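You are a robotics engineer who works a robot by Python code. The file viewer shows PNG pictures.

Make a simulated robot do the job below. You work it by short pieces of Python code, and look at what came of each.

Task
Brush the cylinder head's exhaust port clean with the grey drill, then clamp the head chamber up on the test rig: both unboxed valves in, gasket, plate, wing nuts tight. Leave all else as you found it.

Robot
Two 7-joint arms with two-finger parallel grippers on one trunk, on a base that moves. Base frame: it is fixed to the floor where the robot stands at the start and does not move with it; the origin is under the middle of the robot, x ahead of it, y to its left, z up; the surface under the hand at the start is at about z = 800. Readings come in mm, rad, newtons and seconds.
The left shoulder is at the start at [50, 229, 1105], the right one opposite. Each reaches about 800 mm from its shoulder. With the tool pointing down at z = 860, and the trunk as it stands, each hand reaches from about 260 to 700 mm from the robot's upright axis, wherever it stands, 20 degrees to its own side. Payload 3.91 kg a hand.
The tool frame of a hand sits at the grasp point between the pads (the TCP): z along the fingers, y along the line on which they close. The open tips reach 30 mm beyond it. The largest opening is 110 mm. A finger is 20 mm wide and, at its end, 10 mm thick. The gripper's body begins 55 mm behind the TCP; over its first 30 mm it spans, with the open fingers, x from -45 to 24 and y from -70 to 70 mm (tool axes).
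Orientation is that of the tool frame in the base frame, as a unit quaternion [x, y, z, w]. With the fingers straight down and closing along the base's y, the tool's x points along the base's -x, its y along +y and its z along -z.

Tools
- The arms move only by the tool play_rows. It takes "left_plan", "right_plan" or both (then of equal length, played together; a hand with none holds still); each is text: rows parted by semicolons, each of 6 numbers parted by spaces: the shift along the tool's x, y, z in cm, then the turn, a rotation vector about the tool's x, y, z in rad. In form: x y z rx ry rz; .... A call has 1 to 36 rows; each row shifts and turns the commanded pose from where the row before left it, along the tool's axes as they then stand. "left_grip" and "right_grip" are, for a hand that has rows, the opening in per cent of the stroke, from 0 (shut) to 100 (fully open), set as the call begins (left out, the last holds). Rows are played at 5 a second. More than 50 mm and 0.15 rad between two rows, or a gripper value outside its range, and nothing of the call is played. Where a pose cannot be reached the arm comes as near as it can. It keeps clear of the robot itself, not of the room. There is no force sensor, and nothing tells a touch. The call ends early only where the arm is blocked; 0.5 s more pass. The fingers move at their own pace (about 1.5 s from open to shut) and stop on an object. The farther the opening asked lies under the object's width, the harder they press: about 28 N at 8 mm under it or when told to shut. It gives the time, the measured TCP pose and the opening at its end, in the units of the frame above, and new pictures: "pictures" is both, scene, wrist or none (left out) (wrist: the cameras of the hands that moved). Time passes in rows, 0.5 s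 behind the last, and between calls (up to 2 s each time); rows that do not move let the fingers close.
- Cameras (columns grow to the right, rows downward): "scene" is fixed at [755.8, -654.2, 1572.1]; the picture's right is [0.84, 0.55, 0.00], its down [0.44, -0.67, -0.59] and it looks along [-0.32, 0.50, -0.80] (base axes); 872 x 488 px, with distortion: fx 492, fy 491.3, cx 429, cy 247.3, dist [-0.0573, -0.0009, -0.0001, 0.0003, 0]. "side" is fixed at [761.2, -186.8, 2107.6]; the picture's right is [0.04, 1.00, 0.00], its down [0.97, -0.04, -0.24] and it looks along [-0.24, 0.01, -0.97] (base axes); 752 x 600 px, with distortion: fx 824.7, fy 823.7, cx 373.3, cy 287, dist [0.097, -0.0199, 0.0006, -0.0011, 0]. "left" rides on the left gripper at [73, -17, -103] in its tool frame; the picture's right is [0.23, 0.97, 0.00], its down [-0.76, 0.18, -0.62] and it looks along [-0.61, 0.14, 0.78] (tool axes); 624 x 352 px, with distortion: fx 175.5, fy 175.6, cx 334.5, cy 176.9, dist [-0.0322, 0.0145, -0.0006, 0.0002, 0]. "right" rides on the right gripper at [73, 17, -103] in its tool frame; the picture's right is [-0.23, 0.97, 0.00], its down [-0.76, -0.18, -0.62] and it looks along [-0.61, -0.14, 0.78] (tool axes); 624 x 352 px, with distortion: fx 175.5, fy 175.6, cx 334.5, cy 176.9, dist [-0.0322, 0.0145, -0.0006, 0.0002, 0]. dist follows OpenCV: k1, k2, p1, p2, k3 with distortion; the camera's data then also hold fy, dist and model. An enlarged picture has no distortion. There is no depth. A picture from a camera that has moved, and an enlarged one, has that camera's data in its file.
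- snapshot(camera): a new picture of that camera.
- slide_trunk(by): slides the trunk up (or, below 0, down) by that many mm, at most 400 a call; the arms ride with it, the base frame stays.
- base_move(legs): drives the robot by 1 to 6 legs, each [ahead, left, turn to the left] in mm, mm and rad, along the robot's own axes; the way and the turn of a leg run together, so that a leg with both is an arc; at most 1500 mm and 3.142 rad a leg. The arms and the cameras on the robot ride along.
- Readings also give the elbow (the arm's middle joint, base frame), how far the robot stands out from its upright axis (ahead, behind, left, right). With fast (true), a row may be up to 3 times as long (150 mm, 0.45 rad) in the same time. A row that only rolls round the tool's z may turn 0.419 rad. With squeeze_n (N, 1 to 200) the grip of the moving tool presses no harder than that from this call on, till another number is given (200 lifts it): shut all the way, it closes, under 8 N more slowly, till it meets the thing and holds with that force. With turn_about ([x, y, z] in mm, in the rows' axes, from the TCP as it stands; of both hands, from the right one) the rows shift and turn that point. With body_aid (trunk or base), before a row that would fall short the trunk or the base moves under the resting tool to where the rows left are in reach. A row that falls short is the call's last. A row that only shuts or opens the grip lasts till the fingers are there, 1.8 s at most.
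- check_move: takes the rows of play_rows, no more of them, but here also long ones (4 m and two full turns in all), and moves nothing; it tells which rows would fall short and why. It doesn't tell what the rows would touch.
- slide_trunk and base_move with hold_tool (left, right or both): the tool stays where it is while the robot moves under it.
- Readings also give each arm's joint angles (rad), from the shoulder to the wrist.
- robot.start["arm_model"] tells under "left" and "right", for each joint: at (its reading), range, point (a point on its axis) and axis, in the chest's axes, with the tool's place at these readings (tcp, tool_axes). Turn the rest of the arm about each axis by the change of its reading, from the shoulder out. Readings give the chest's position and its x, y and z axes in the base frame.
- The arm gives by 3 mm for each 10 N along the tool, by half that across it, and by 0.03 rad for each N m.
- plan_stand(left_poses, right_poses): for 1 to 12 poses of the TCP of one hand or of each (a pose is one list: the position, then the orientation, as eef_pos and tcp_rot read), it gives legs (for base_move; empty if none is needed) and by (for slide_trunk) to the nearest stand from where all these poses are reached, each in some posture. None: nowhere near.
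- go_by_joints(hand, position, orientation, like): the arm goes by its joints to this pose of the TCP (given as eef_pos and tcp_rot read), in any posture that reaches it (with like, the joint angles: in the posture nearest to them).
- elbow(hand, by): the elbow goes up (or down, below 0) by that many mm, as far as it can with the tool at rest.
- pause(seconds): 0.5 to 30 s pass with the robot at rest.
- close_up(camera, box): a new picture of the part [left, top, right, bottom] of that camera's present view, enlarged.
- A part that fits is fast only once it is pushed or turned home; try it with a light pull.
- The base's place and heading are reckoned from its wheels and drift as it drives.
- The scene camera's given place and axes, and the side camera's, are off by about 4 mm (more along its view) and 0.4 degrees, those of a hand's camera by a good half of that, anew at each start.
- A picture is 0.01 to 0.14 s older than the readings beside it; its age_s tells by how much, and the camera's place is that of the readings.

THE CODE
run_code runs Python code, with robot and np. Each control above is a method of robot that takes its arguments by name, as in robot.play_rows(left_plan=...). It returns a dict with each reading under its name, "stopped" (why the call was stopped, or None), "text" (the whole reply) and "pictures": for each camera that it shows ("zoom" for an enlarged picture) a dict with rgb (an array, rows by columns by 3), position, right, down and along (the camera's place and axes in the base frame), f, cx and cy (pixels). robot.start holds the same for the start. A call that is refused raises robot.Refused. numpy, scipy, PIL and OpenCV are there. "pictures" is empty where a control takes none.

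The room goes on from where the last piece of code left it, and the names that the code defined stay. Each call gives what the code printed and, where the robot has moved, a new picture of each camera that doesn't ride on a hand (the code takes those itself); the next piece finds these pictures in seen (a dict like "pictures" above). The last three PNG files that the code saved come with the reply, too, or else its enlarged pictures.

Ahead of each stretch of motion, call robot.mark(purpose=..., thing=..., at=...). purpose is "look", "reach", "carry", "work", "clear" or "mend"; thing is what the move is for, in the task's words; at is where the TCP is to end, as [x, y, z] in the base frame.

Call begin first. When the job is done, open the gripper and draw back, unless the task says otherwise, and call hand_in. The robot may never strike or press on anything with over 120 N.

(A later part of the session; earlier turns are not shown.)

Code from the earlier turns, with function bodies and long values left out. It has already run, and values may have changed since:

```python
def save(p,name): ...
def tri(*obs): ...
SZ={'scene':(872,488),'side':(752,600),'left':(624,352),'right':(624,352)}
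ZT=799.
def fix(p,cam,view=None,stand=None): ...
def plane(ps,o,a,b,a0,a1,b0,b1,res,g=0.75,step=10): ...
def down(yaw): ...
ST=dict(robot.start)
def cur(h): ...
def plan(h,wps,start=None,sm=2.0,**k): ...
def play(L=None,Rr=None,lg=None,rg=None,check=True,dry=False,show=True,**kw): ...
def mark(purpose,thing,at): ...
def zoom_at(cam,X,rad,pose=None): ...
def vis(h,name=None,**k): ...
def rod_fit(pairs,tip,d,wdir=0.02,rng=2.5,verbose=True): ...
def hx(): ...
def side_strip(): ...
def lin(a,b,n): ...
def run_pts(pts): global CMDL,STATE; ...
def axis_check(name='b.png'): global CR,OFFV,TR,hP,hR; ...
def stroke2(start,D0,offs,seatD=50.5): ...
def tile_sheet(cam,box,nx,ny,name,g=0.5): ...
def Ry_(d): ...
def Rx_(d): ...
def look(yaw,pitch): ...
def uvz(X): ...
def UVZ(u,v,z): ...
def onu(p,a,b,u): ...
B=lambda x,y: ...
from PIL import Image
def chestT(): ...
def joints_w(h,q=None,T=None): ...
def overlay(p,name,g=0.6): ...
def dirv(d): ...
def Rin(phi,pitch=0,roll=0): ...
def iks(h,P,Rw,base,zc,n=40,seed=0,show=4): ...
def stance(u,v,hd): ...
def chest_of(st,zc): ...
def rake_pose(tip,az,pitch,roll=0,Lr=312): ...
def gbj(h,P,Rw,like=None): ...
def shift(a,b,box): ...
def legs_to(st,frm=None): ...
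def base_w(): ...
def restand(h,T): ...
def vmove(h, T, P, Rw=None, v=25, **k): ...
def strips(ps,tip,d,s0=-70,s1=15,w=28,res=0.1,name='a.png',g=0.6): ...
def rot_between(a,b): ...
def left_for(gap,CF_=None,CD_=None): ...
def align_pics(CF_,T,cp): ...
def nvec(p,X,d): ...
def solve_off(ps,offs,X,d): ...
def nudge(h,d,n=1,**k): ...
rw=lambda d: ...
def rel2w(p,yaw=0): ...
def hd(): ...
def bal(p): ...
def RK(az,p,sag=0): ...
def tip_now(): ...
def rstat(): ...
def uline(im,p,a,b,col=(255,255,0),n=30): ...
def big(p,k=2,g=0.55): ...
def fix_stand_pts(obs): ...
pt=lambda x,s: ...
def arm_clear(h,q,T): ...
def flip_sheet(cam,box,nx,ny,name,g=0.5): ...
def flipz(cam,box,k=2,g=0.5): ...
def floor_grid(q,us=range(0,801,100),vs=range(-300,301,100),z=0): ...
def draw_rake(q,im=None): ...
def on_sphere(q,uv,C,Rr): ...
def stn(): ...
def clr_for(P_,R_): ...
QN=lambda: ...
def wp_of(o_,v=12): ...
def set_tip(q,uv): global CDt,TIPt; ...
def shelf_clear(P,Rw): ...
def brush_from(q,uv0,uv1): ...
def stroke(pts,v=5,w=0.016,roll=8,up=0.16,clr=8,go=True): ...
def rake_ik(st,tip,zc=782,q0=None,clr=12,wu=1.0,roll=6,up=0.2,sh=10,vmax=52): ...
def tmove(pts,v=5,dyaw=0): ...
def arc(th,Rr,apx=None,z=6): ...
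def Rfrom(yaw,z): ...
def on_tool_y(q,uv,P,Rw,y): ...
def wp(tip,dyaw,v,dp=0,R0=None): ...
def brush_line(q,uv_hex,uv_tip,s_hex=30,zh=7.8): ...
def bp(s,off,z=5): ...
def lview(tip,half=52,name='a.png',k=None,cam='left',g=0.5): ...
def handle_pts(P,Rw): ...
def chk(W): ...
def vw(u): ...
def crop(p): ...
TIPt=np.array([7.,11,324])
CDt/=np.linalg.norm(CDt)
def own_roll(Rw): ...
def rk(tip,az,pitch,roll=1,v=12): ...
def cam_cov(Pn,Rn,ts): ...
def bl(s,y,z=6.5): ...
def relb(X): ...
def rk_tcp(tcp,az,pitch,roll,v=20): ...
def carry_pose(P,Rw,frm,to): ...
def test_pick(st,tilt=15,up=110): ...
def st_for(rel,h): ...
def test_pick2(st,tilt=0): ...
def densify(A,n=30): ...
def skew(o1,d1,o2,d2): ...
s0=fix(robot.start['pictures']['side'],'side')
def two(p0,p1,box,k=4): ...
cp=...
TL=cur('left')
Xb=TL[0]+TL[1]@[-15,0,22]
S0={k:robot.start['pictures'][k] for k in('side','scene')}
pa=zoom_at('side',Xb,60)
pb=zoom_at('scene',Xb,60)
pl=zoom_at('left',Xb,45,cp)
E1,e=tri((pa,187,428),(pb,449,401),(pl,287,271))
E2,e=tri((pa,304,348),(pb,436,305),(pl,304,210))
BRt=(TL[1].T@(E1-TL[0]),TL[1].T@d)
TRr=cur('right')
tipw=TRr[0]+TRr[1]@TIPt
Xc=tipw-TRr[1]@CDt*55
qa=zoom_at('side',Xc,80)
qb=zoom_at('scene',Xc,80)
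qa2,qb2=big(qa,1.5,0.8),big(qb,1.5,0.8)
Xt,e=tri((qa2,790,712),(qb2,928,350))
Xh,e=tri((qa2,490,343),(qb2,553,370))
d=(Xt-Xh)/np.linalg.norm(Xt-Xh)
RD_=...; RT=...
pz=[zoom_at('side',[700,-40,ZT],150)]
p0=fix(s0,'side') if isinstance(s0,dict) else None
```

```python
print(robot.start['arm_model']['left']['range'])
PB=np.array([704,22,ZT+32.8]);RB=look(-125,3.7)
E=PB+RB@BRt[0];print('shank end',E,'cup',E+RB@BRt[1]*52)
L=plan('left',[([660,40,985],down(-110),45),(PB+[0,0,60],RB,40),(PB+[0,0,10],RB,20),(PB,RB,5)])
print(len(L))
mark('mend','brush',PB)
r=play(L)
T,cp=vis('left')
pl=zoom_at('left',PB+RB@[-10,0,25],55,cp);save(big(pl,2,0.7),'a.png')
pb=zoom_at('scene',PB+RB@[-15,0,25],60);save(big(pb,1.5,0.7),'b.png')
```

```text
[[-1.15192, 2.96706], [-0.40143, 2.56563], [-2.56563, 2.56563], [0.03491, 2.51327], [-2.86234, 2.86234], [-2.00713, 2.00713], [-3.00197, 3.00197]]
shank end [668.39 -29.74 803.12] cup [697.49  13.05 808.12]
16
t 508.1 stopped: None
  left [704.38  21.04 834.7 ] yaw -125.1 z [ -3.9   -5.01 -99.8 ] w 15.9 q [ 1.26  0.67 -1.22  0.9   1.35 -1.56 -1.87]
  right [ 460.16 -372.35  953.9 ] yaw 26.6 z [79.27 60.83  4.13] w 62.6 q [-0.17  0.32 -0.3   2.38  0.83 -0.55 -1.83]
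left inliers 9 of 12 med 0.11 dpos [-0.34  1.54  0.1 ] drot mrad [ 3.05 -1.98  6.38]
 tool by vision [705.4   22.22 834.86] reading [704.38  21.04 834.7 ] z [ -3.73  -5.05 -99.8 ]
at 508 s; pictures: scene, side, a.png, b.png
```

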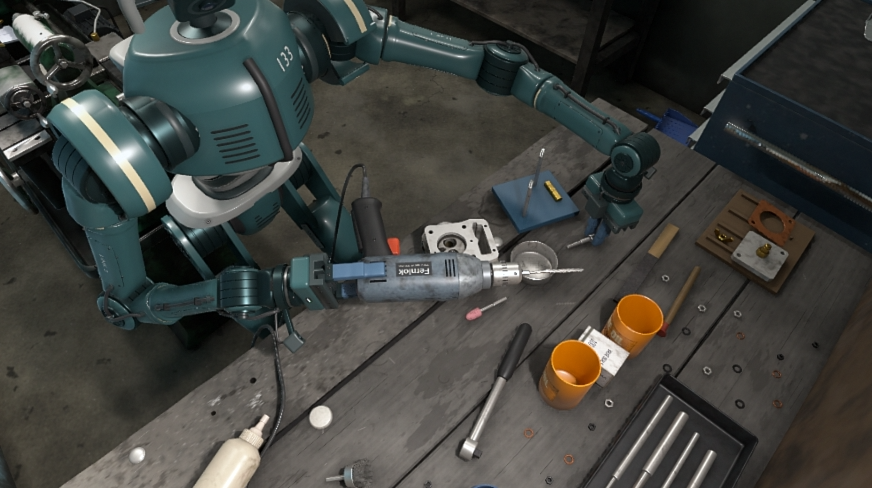

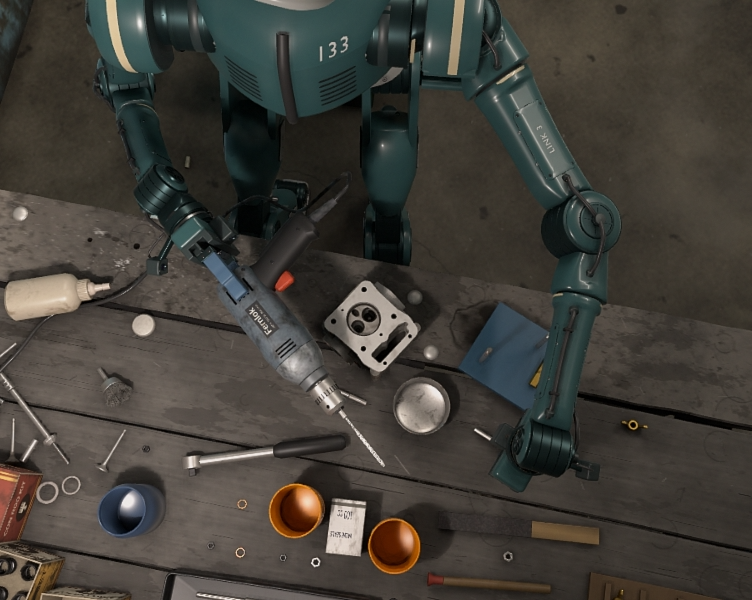

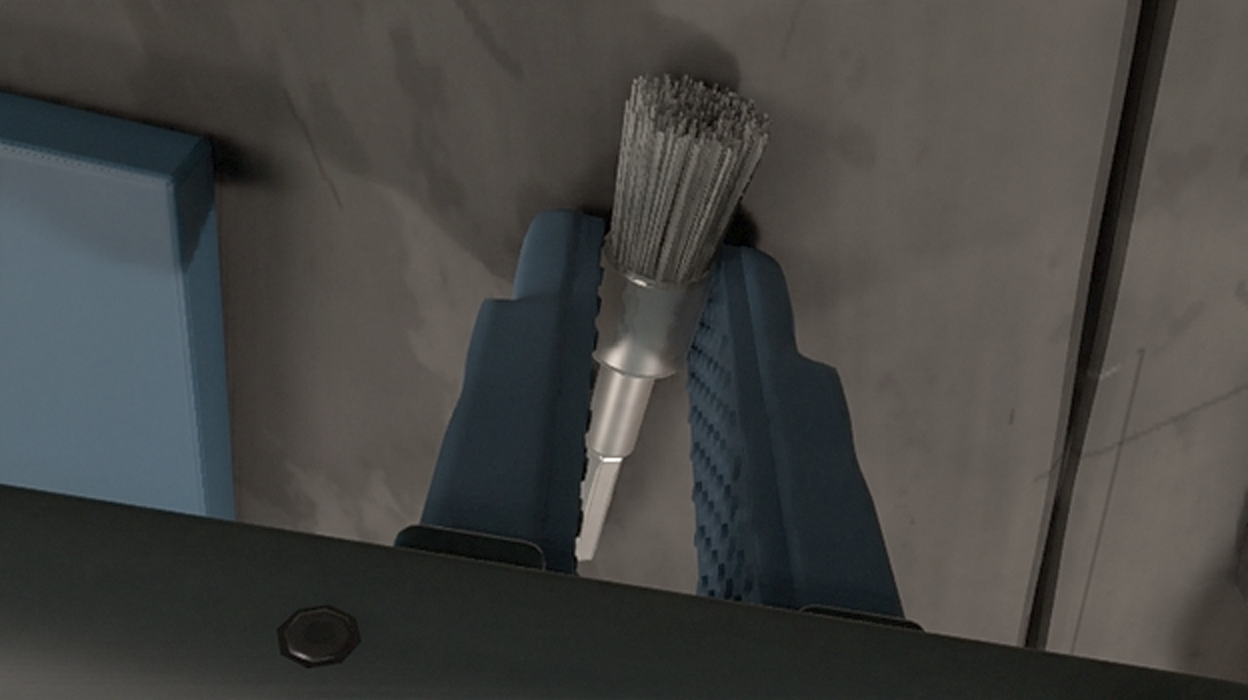

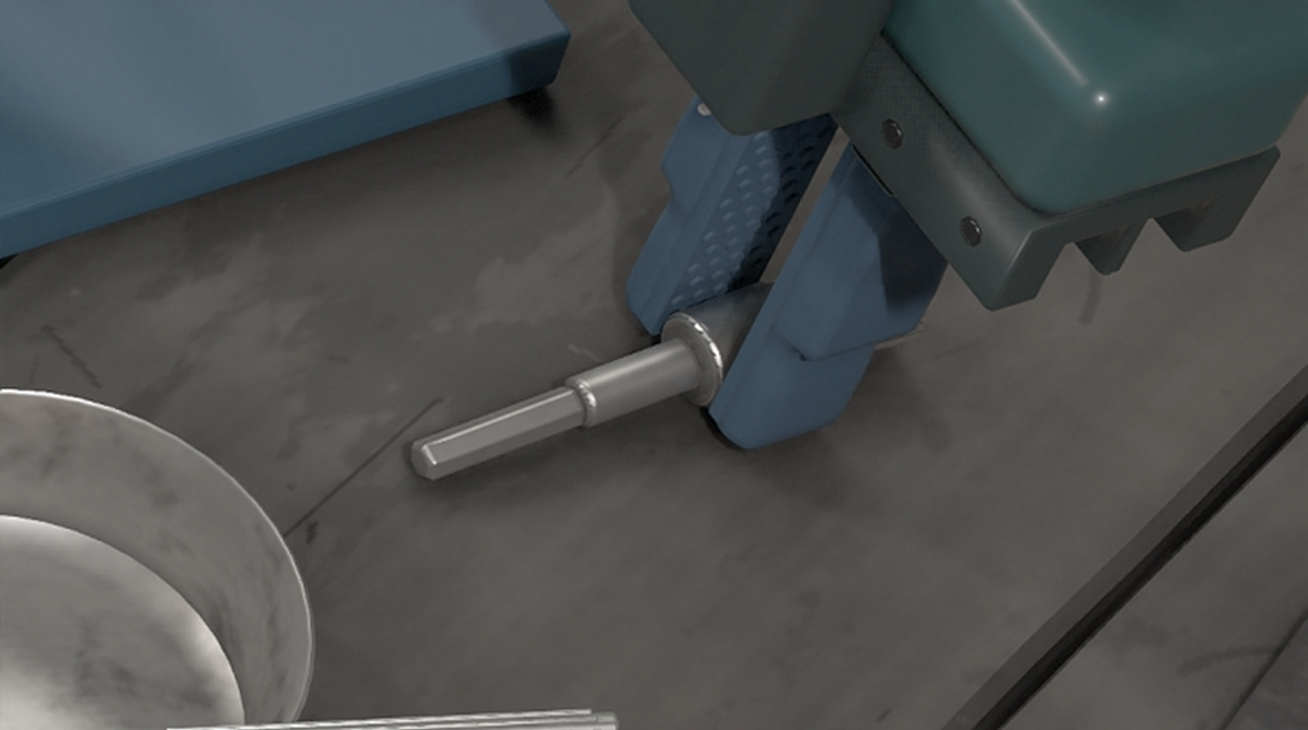

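```python
pb2=big(pb,1.5,0.7);pl2=big(pl,2,0.7)
pa=zoom_at('side',PB+RB@[-45,0,25],35);save(big(pa,1,0.7),'a.png')
for (u,v),(u2,v2) in(((423,461),(586,555)),((584,403),(607,456))):
    X,e=tri((pb2,u,v),(pl2,u2,v2));print(X,e,X[2]-ZT,T[1].T@(X-T[0]))
print({k:ST[k] for k in ST if 'chest' in k or 'trunk' in k})
```

```text
[670.54 -30.4  806.05] [0.34, 0.34] 7.05736494067844 [-61.17   1.45  32.71]
[687.15  -5.92 808.67] [0.98, 0.98] 9.68201843648842 [-31.82   1.12  28.24]
{'trunk travel left (down, up)': [-327.0, 176.0], 'chest position': [78.5, -262.9, 1109.6], 'chest axes': [[0.9902, -0.1396, -0.0005], [0.1396, 0.9902, 0.0003], [0.0004, -0.0004, 1.0]]}
at 508 s; pictures: a.png
```

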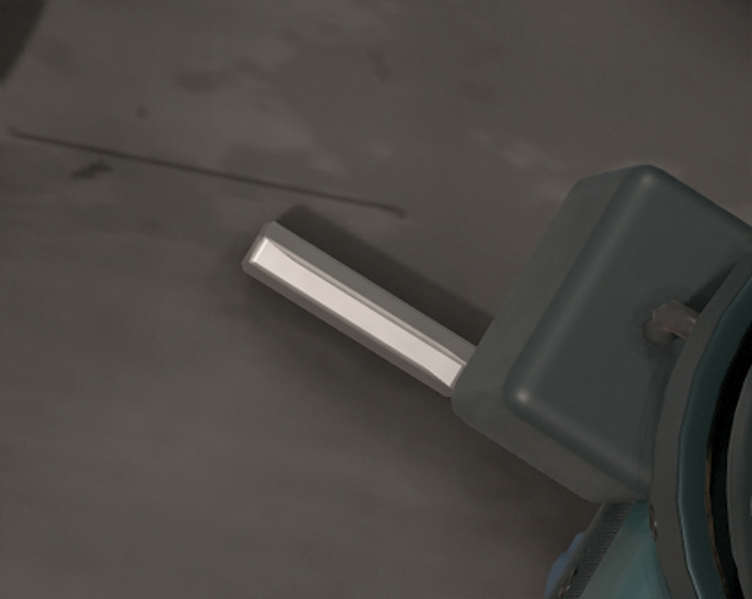

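```python
nudge('left',[0,0,-3.0],1,show=False)
TRr=cur('right')
qa=zoom_at('side',Xc,80);qb=zoom_at('scene',Xc,80)
segs=[(-84,-65,3.6),(-55,-35,5.0),(-30,-8,5.0)]
RT,RD_=rod_fit([(qa,segs),(qb,segs)],RT+[-1,0,-3],RD_,verbose=False);print(RT,RD_)
yawR=np.degrees(np.arctan2(RD_[1],RD_[0]));print(yawR)
GP=RT-RD_*42+[0,0,27.5];RG=down(yawR-180)
P0,R0=cur('left')
L=plan('left',[(P0+[0,0,40],None,20),([715,-20,960],down(-130),45),([712,-110,1030],RG,45),(GP+[0,0,32],RG,30)],delay=2)
mark('mend','reamer',GP)
r=play(L,lg=28)
T,cp=vis('left')
```

```text
[ 724.8  -173.42  948.25] [ 0.8   0.6  -0.01]
37.022636547163174
t 512.9 stopped: None
  left [ 690.96 -197.52 1002.7 ] yaw -142.9 z [  -0.38   -0.13 -100.  ] w 28.0 q [ 1.59  0.28 -1.25  0.93  1.38 -1.84 -1.74]
  right [ 461.55 -372.12  953.1 ] yaw 27.2 z [79.14 61.    3.96] w 62.6 q [-0.17  0.3  -0.29  2.38  0.83 -0.57 -1.83]
left inliers 30 of 39 med 0.19 dpos [0.53 1.81 0.33] drot mrad [ 2.21 -2.67  0.2 ]
 tool by vision [ 692.06 -196.67 1002.07] reading [ 690.96 -197.52 1002.7 ] z [  -0.46    0.17 -100.  ]
at 513 s; pictures: scene, side, 1259_zoom.png, 1260_zoom.png, 1261_zoom.png
```

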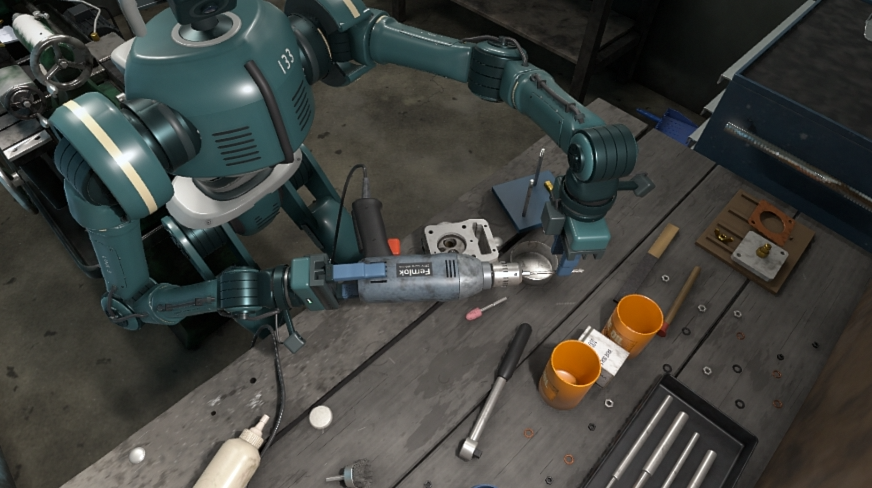

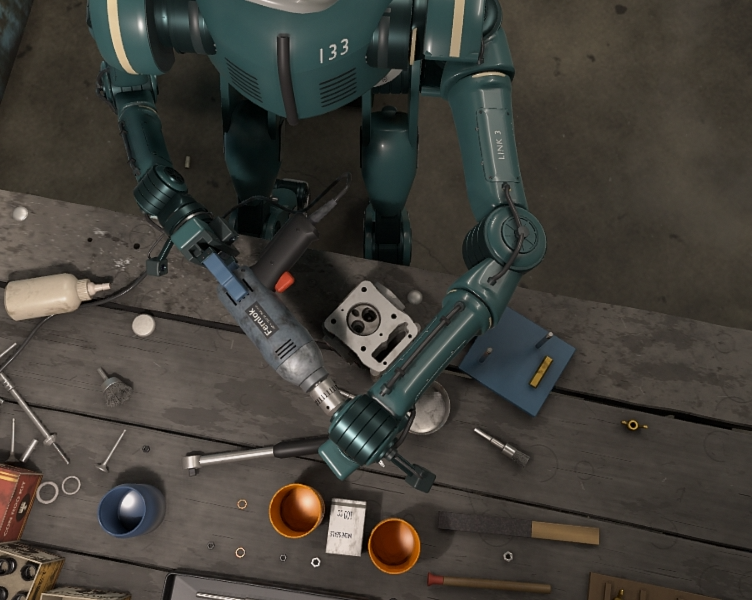

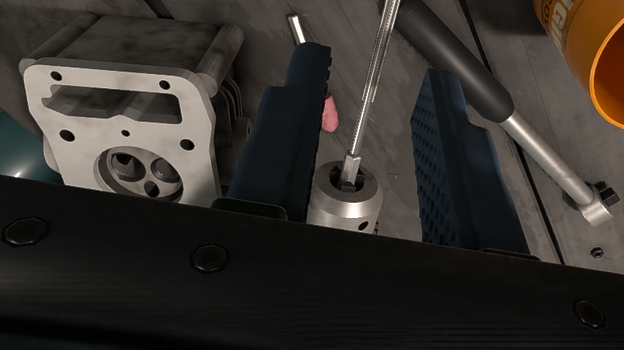

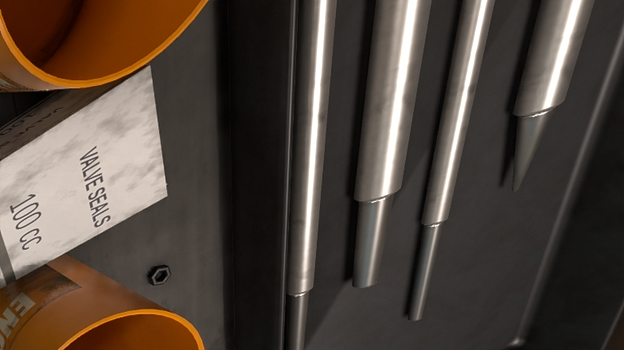

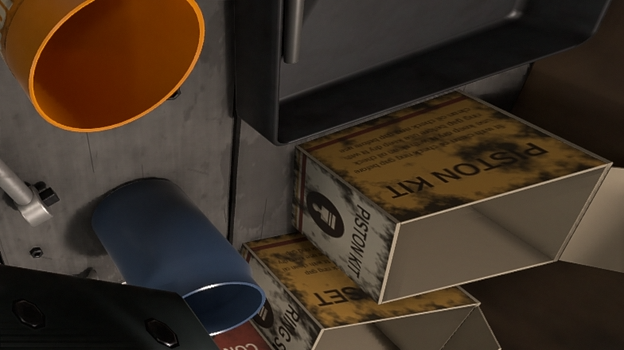

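```python
print(ST['chest position'])
CF=RT-RD_*100
pl=zoom_at('left',CF+RD_*8,24,cp);save(big(pl,2,0.6),'a.png')
pl3=zoom_at('left',RT-RD_*60,60,cp);qb=zoom_at('scene',RT-RD_*60,70)
RT2,RD2=rod_fit([(pl3,[(-84,-65,3.6),(-55,-35,5.0),(-30,-8,5.0)]),(qb,[(-84,-75,3.6),(-72,-62,3.6),(-14,-4,5.0)])],RT,RD_);print(RT2,RD2,np.degrees(np.arctan2(RD2[1],RD2[0])))
strips([pl3,qb],RT2,RD2,-125,10,22,0.12,'b.png')
print('in left tool',T[1].T@(RT2-RD2*42-T[0]),T[1].T@RD2)
```

```text
[78.9, -261.7, 1104.0]
  seg -74.5 off -1.25 w 3.10 [-0.6   0.79 -0.11]
  seg -45.0 off -0.70 w 4.50 [-0.6   0.79 -0.11]
  seg -19.0 off -0.80 w 4.50 [-0.6   0.79 -0.11]
  seg -79.5 off -0.62 w 3.95 [-0.5   0.67  0.54]
  seg -67.0 off -0.65 w 3.80 [-0.5   0.67  0.54]
  seg -9.0 off -0.90 w 5.00 [-0.5   0.67  0.54]
  resid [ 0.11 -0.21  0.1   0.01 -0.02  0.01 -0.03 -0.08]
[ 725.18 -173.93  947.53] [ 0.79  0.61 -0.02] 37.37244430541703
in left tool [-1.72  2.26 53.57] [ 1.   -0.    0.02]
at 513 s; pictures: a.png, b.png
```

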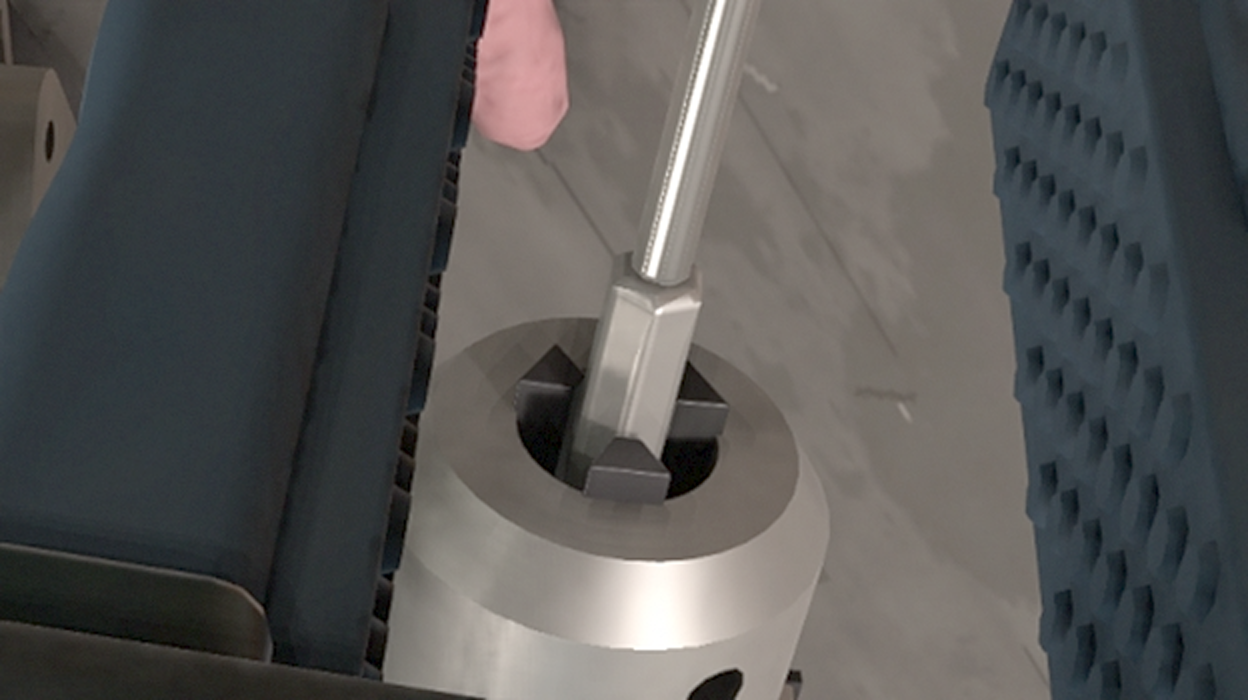

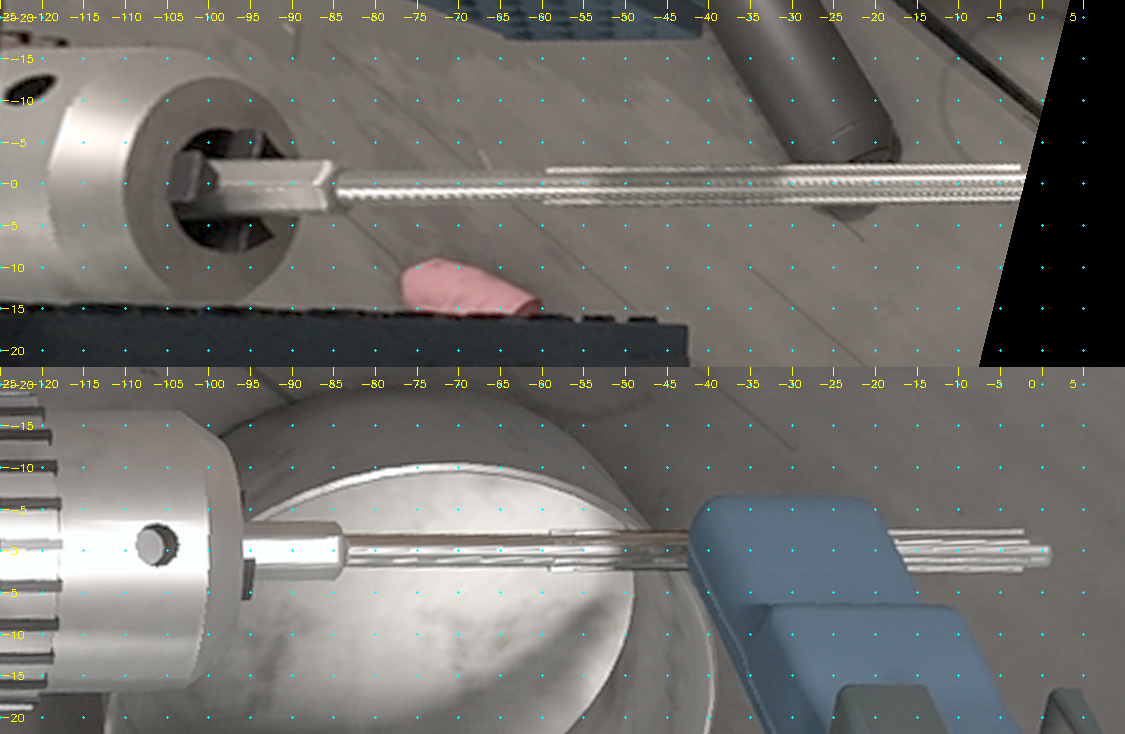

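```python
RT,RD_=RT2,RD2
GP=RT-RD_*42+[0,0,27.5];RG=down(37.3-180)
mark('mend','reamer',GP)
r=play(vmove('left',T,GP,RG,v=14),lg=16,show=False)
r=play([np.zeros(6)],lg=0,check=False)
T,cp=vis('left')
pl3=zoom_at('left',RT-RD_*60,60,cp);qb=zoom_at('scene',RT-RD_*60,70)
strips([pl3,qb],RT,RD_,-125,10,22,0.12,'b.png')
```

```text
t 515.5 stopped: None
  left [ 691.81 -200.21  976.4 ] yaw -142.9 z [   0.25   -0.12 -100.  ] w 4.1 q [ 1.54  0.29 -1.26  0.96  1.37 -1.8  -1.73]
  right [ 461.45 -372.22  953.2 ] yaw 27.2 z [79.26 60.86  3.88] w 62.6 q [-0.17  0.3  -0.29  2.38  0.83 -0.57 -1.83]
left inliers 29 of 37 med 0.16 dpos [1.58 1.3  0.52] drot mrad [0.72 0.29 1.11]
 tool by vision [ 692.37 -199.55  976.49] reading [ 691.81 -200.21  976.4 ] z [   0.04   -0.15 -100.  ]
at 515 s; pictures: scene, side, b.png
```

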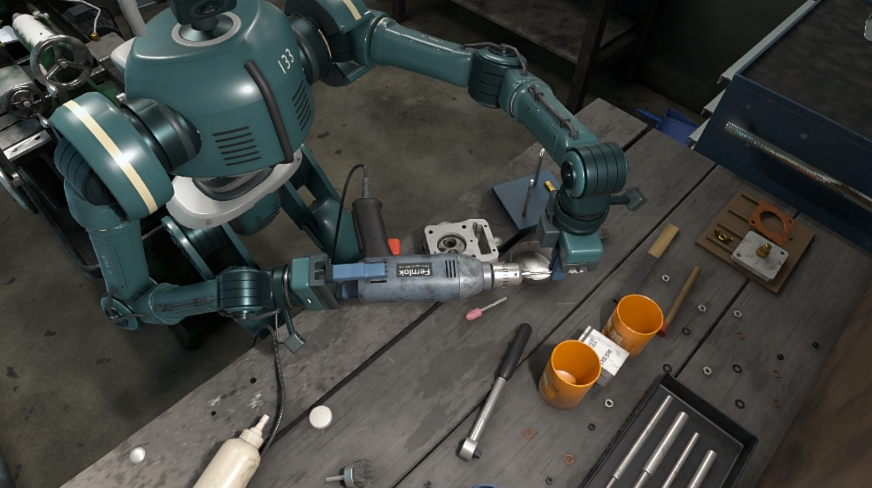

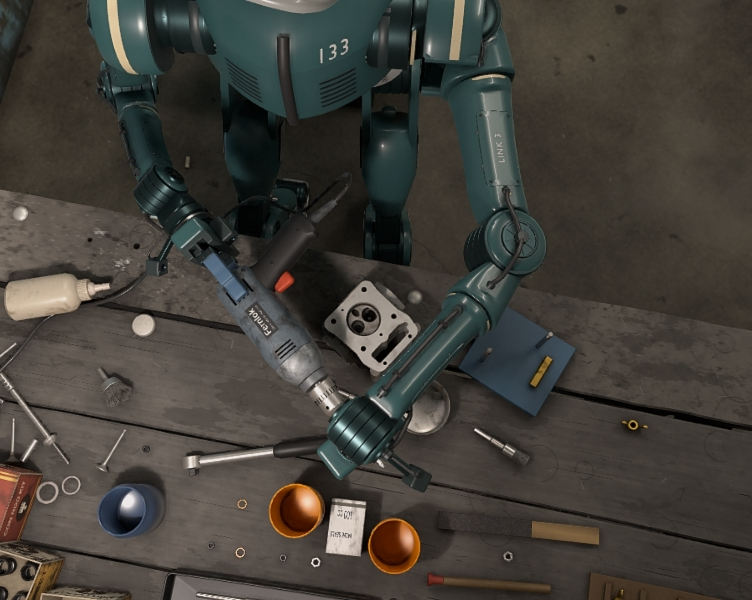

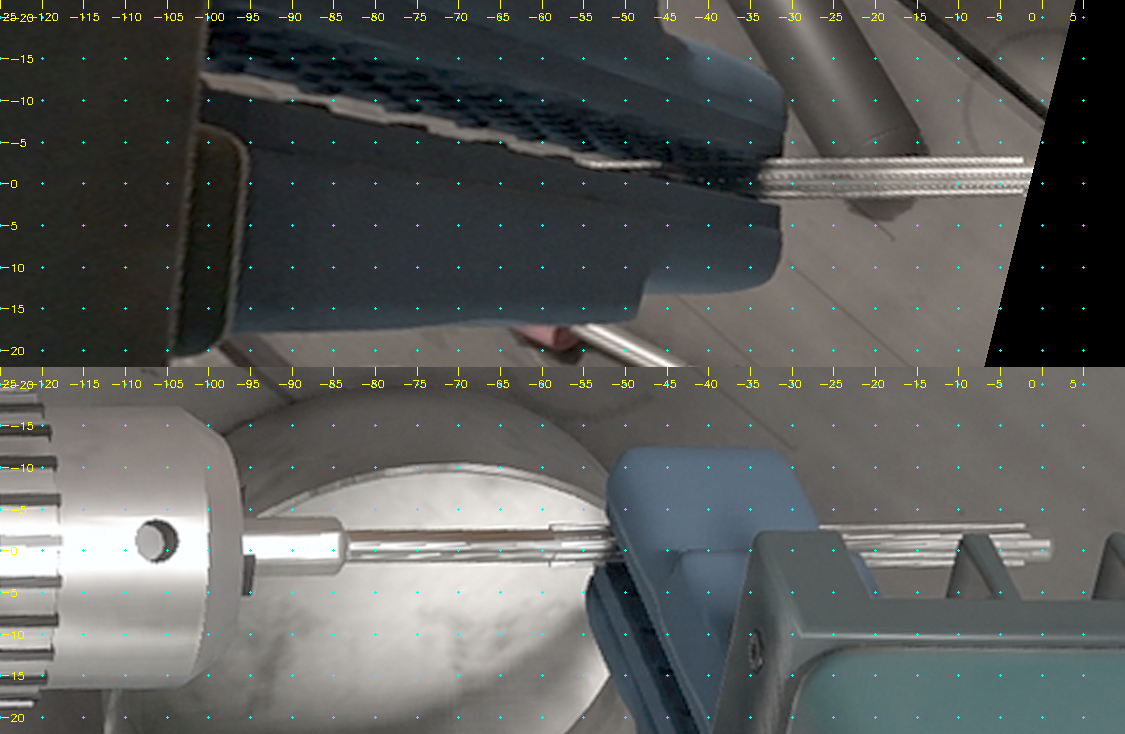

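```python
P0,R0=cur('left')
mark('mend','reamer',P0+RD_*32)
r=play(plan('left',[(P0+RD_*32,None,6)],sm=1.0))
qb=zoom_at('scene',RT-RD_*45,80);save(big(qb,1.5,0.7),'a.png')
```

```text
t 517.2 stopped: None
  left [ 712.51 -188.35  973.9 ] yaw -143.4 z [ -1.76  -1.66 -99.97] w 4.2 q [ 1.56  0.24 -1.26  0.79  1.37 -1.78 -1.86]
  right [ 464.91 -369.76  954.  ] yaw 25.7 z [79.57 60.41  4.27] w 62.6 q [-0.16  0.29 -0.3   2.37  0.81 -0.56 -1.83]
at 517 s; pictures: scene, side, a.png
```

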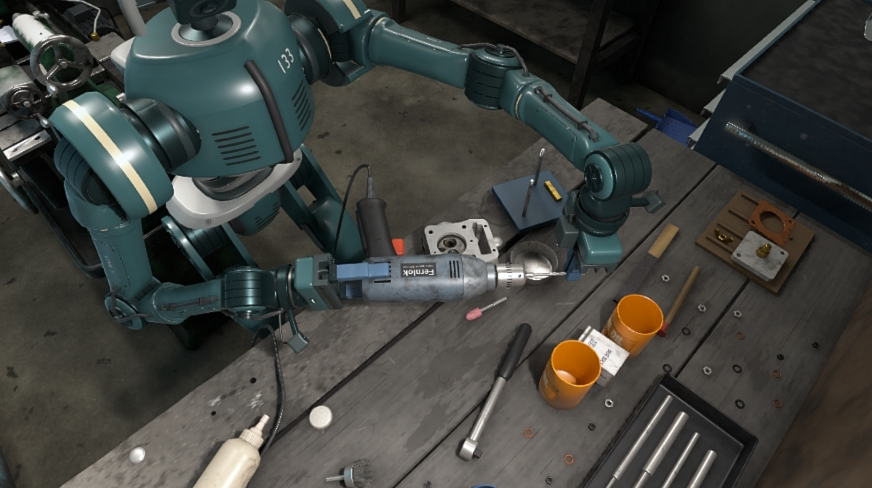

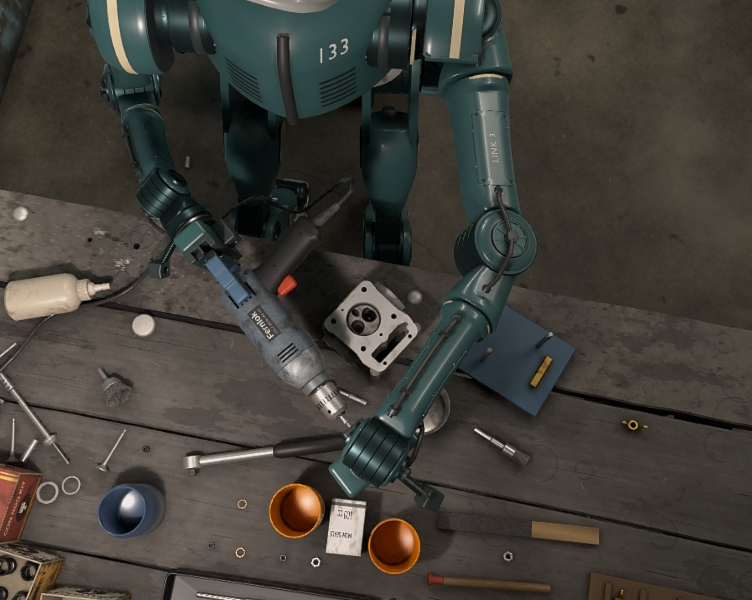

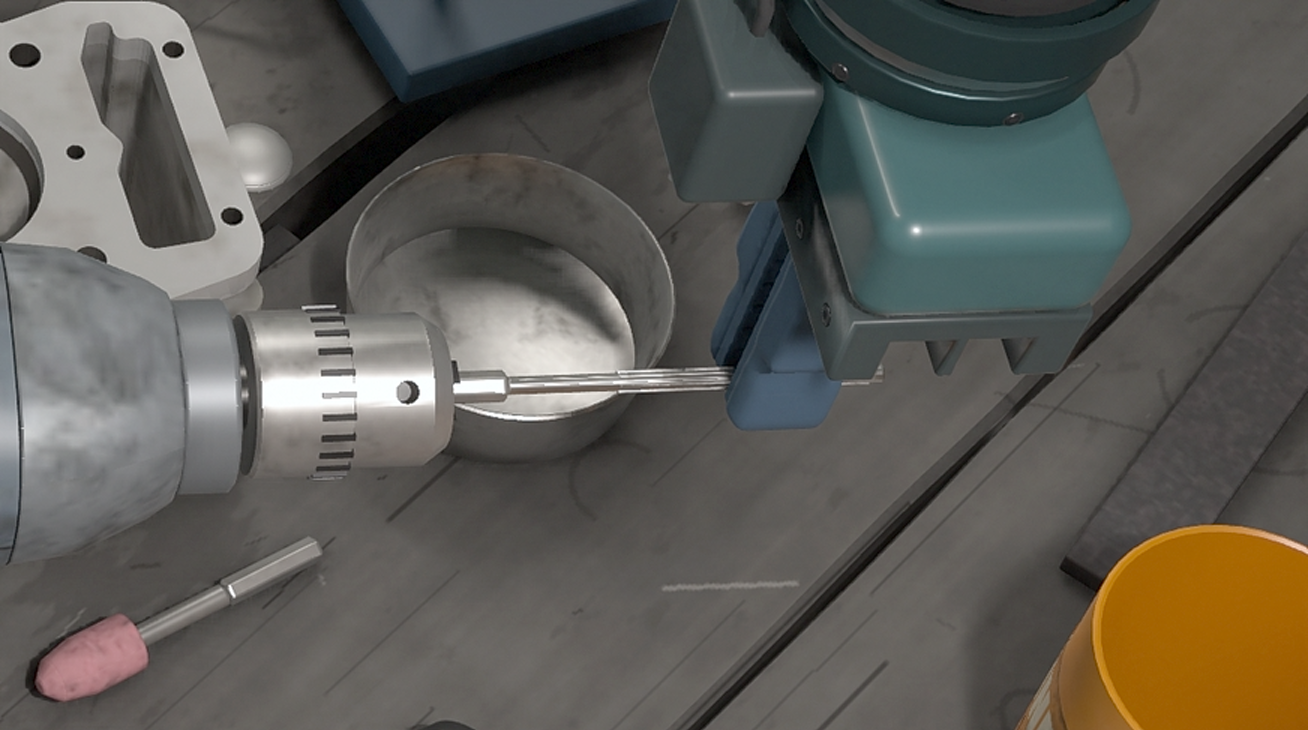

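```python
r=play([np.zeros(6)],lg=18,check=False)
T,cp=vis('left')
pl3=zoom_at('left',RT-RD_*60,60,cp);qb=zoom_at('scene',RT-RD_*60,70)
RT2,RD2=rod_fit([(pl3,[(-84,-65,3.6),(-55,-35,5.0),(-30,-8,5.0)]),(qb,[(-84,-75,3.6),(-72,-62,3.6),(-55,-35,5.0)])],RT,RD_);print(RT2,RD2,np.degrees(np.arctan2(RD2[1],RD2[0])))
strips([pl3,qb],RT2,RD2,-125,10,22,0.12,'b.png')
```

```text
t 518.1 stopped: None
  left [ 718.58 -180.94  975.4 ] yaw -142.5 z [   0.38    0.13 -100.  ] w 17.7 q [ 1.56  0.25 -1.27  0.78  1.35 -1.77 -1.85]
  right [ 461.58 -373.62  952.9 ] yaw 26.6 z [79.38 60.69  4.05] w 62.6 q [-0.17  0.31 -0.29  2.38  0.83 -0.56 -1.83]
left inliers 24 of 27 med 0.20 dpos [ 1.04  0.96 -0.73] drot mrad [ 1.02  1.38 -0.5 ]
 tool by vision [ 717.97 -179.54  974.68] reading [ 718.58 -180.94  975.4 ] z [   0.03   -0.04 -100.  ]
  seg -74.5 off -0.75 w 3.30 [-0.6   0.79 -0.13]
  seg -45.0 off -0.70 w 4.50 [-0.6   0.79 -0.13]
  seg -19.0 off -0.95 w 4.50 [-0.6   0.79 -0.13]
  seg -79.5 off -2.15 w 3.90 [-0.5   0.67  0.54]
  seg -67.0 off -2.27 w 3.75 [-0.5   0.67  0.54]
  seg -45.0 off -2.30 w 4.50 [-0.5   0.68  0.54]
  resid [ 0.05 -0.11  0.06 -0.03  0.05 -0.01  0.02 -0.01]
[ 725.93 -175.    944.96] [ 0.8   0.6  -0.02] 37.15835615594987
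at 518 s; pictures: scene, side, b.png
```

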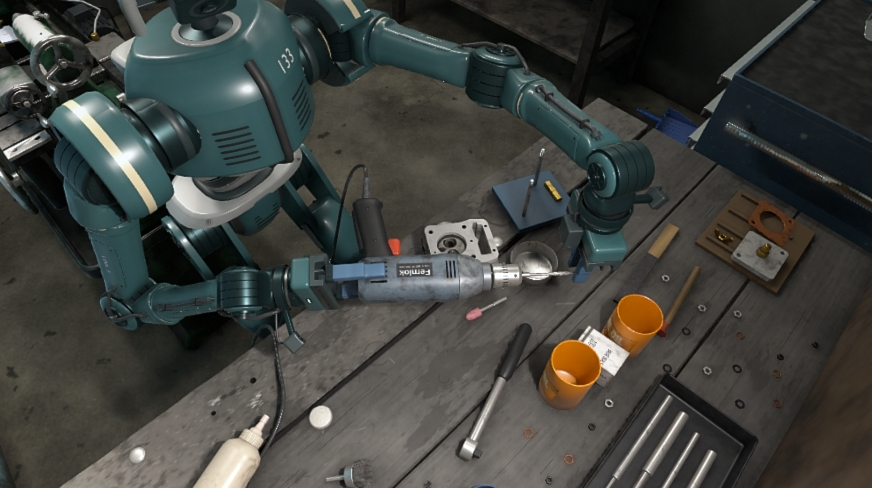

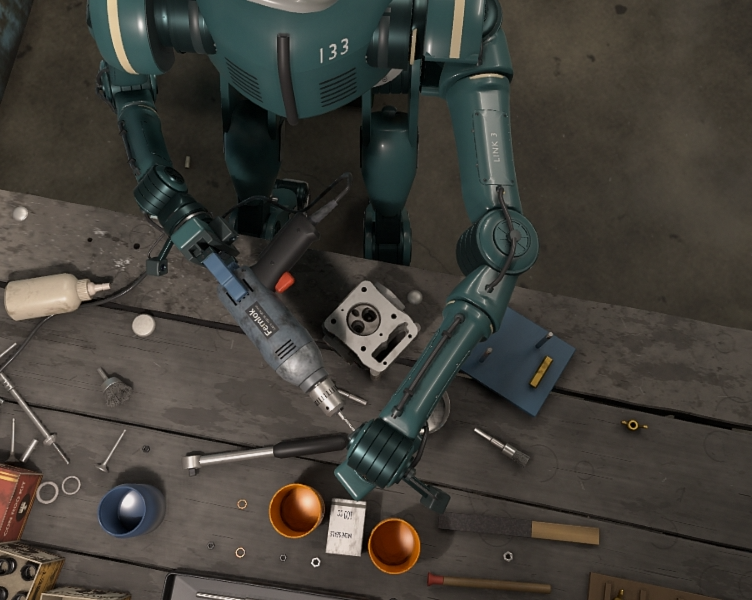

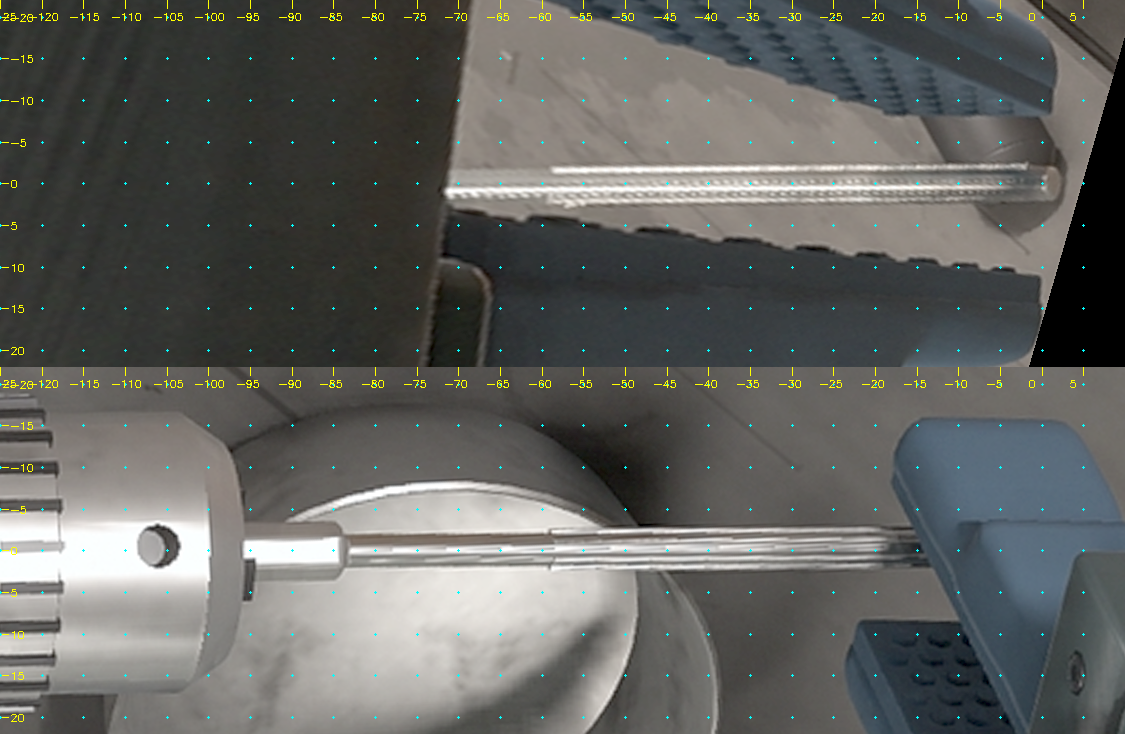

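```python
RT,RD_=RT2,RD2
GP=RT-RD_*83.8+[0,0,22.5];RG=down(37.2-180)
mark('mend','reamer',GP)
r=play(vmove('left',T,GP,RG,v=16),show=True)
T,cp=vis('left')
pl3=zoom_at('left',RT-RD_*60,60,cp);qb=zoom_at('scene',RT-RD_*70,70)
RT2,RD2=rod_fit([(pl3,[(-72,-62,3.6),(-55,-35,5.0),(-30,-8,5.0)]),(qb,[(-40,-25,5.0),(-24,-6,5.0)])],RT,RD_);print(RT2,RD2,np.degrees(np.arctan2(RD2[1],RD2[0])))
strips([pl3,qb],RT2,RD2,-125,10,22,0.12,'b.png')
print('in left tool',T[1].T@(RT2-RD2*84-T[0]),T[1].T@RD2)
```

```text
t 519.9 stopped: None
  left [ 658.46 -226.59  969.4 ] yaw -143.0 z [   0.57    0.2  -100.  ] w 17.7 q [ 1.5   0.3  -1.24  1.14  1.37 -1.82 -1.57]
  right [ 461.68 -373.52  953.2 ] yaw 26.6 z [79.38 60.69  4.05] w 62.6 q [-0.17  0.3  -0.29  2.38  0.83 -0.56 -1.83]
left inliers 35 of 43 med 0.14 dpos [ 2.16  2.23 -0.46] drot mrad [-1.66  2.29 -0.71]
 tool by vision [ 659.45 -225.98  969.57] reading [ 658.46 -226.59  969.4 ] z [   0.07   -0.12 -100.  ]
  seg -67.0 off 0.80 w 3.10 [-0.6   0.79 -0.11]
  seg -45.0 off -0.05 w 4.50 [-0.6   0.79 -0.12]
  seg -19.0 off -0.15 w 4.50 [-0.6   0.79 -0.12]
  seg -32.5 off 0.12 w 4.85 [-0.5   0.68  0.54]
  seg -15.0 off 0.00 w 4.90 [-0.5   0.68  0.54]
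  resid [-0.16  0.27 -0.11  0.02 -0.02  0.09  0.05]
[ 726.27 -175.44  945.52] [ 0.81  0.59 -0.01] 36.147182847869395
in left tool [-0.2  -1.43 22.84] [1.   0.01 0.01]
at 520 s; pictures: scene, side, b.png
```

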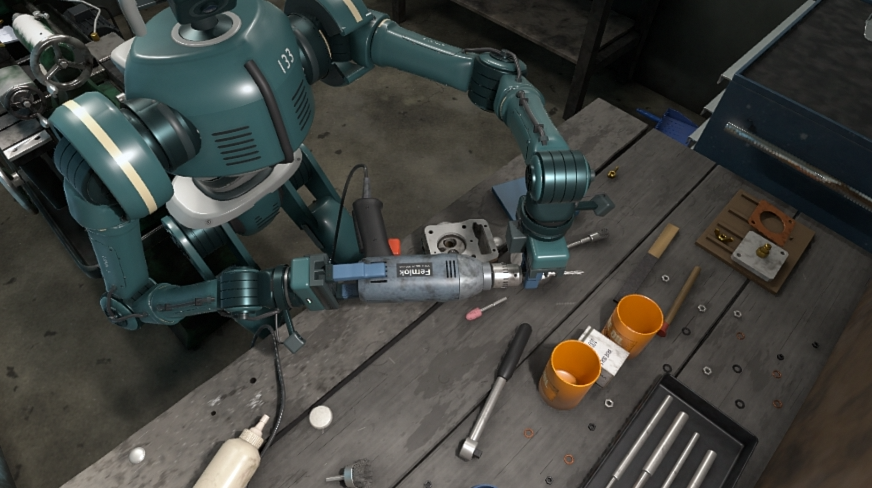

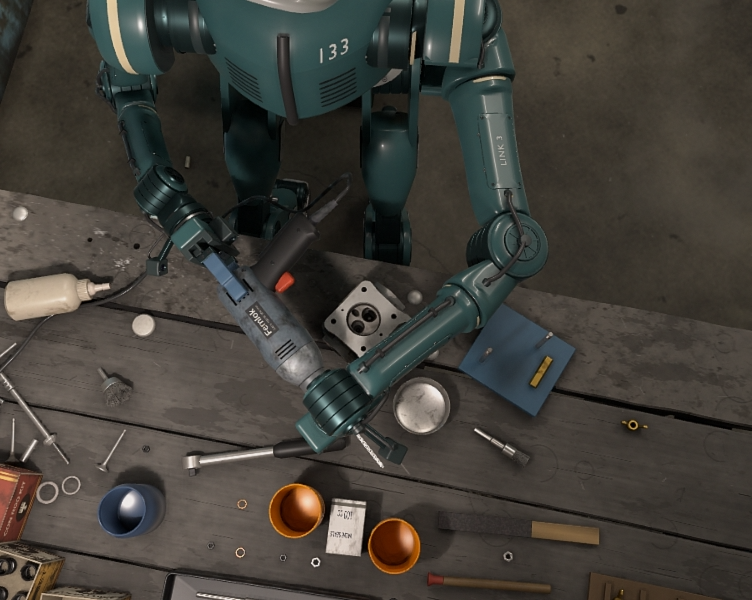

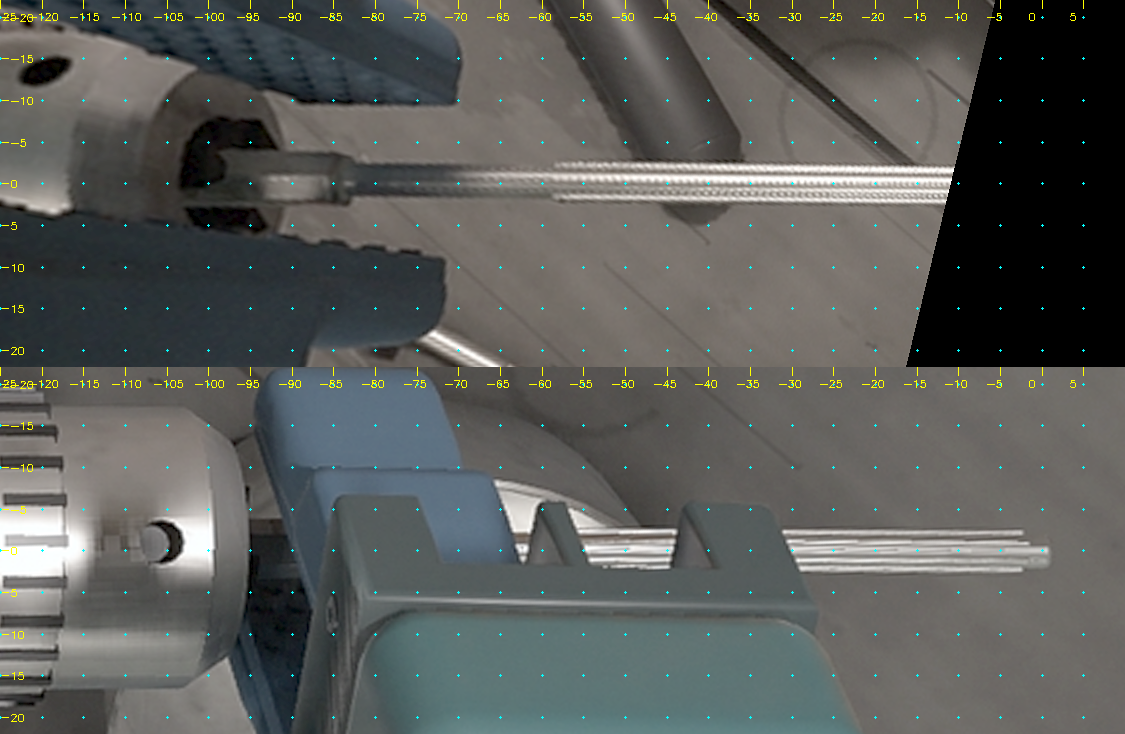

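```python
RD_=np.array([np.cos(np.radians(37.1)),np.sin(np.radians(37.1)),-0.008])
r=play([np.zeros(6)],lg=0,check=False)
P0,R0=cur('left');PR0=cur('right')[0]
mark('mend','reamer',P0+RD_*18)
r=play(plan('left',[(P0+RD_*18,None,5)],sm=1.0))
print('left lag',P0+RD_*18-cur('left')[0],'right moved',cur('right')[0]-PR0)
qb=zoom_at('scene',RT-RD_*70,70);save(big(qb,1.5,0.7),'a.png')
```

```text
t 520.7 stopped: None
  left [ 658.37 -227.09  969.7 ] yaw -143.1 z [   0.31    0.32 -100.  ] w 6.3 q [ 1.5   0.3  -1.24  1.14  1.37 -1.82 -1.58]
  right [ 461.78 -373.62  953.2 ] yaw 26.9 z [79.22 60.89  4.01] w 62.6 q [-0.17  0.3  -0.29  2.38  0.83 -0.56 -1.83]
t 522.0 stopped: None
  left [ 668.79 -222.11  970.4 ] yaw -143.6 z [ -1.45  -1.33 -99.98] w 6.3 q [ 1.5   0.29 -1.23  1.07  1.38 -1.81 -1.64]
  right [ 466.4  -369.34  953.1 ] yaw 25.9 z [79.65 60.32  4.19] w 62.6 q [-0.16  0.28 -0.3   2.37  0.81 -0.57 -1.83]
left lag [ 3.94  5.88 -0.84] right moved [ 4.63  4.28 -0.1 ]
at 522 s; pictures: scene, side, a.png
```

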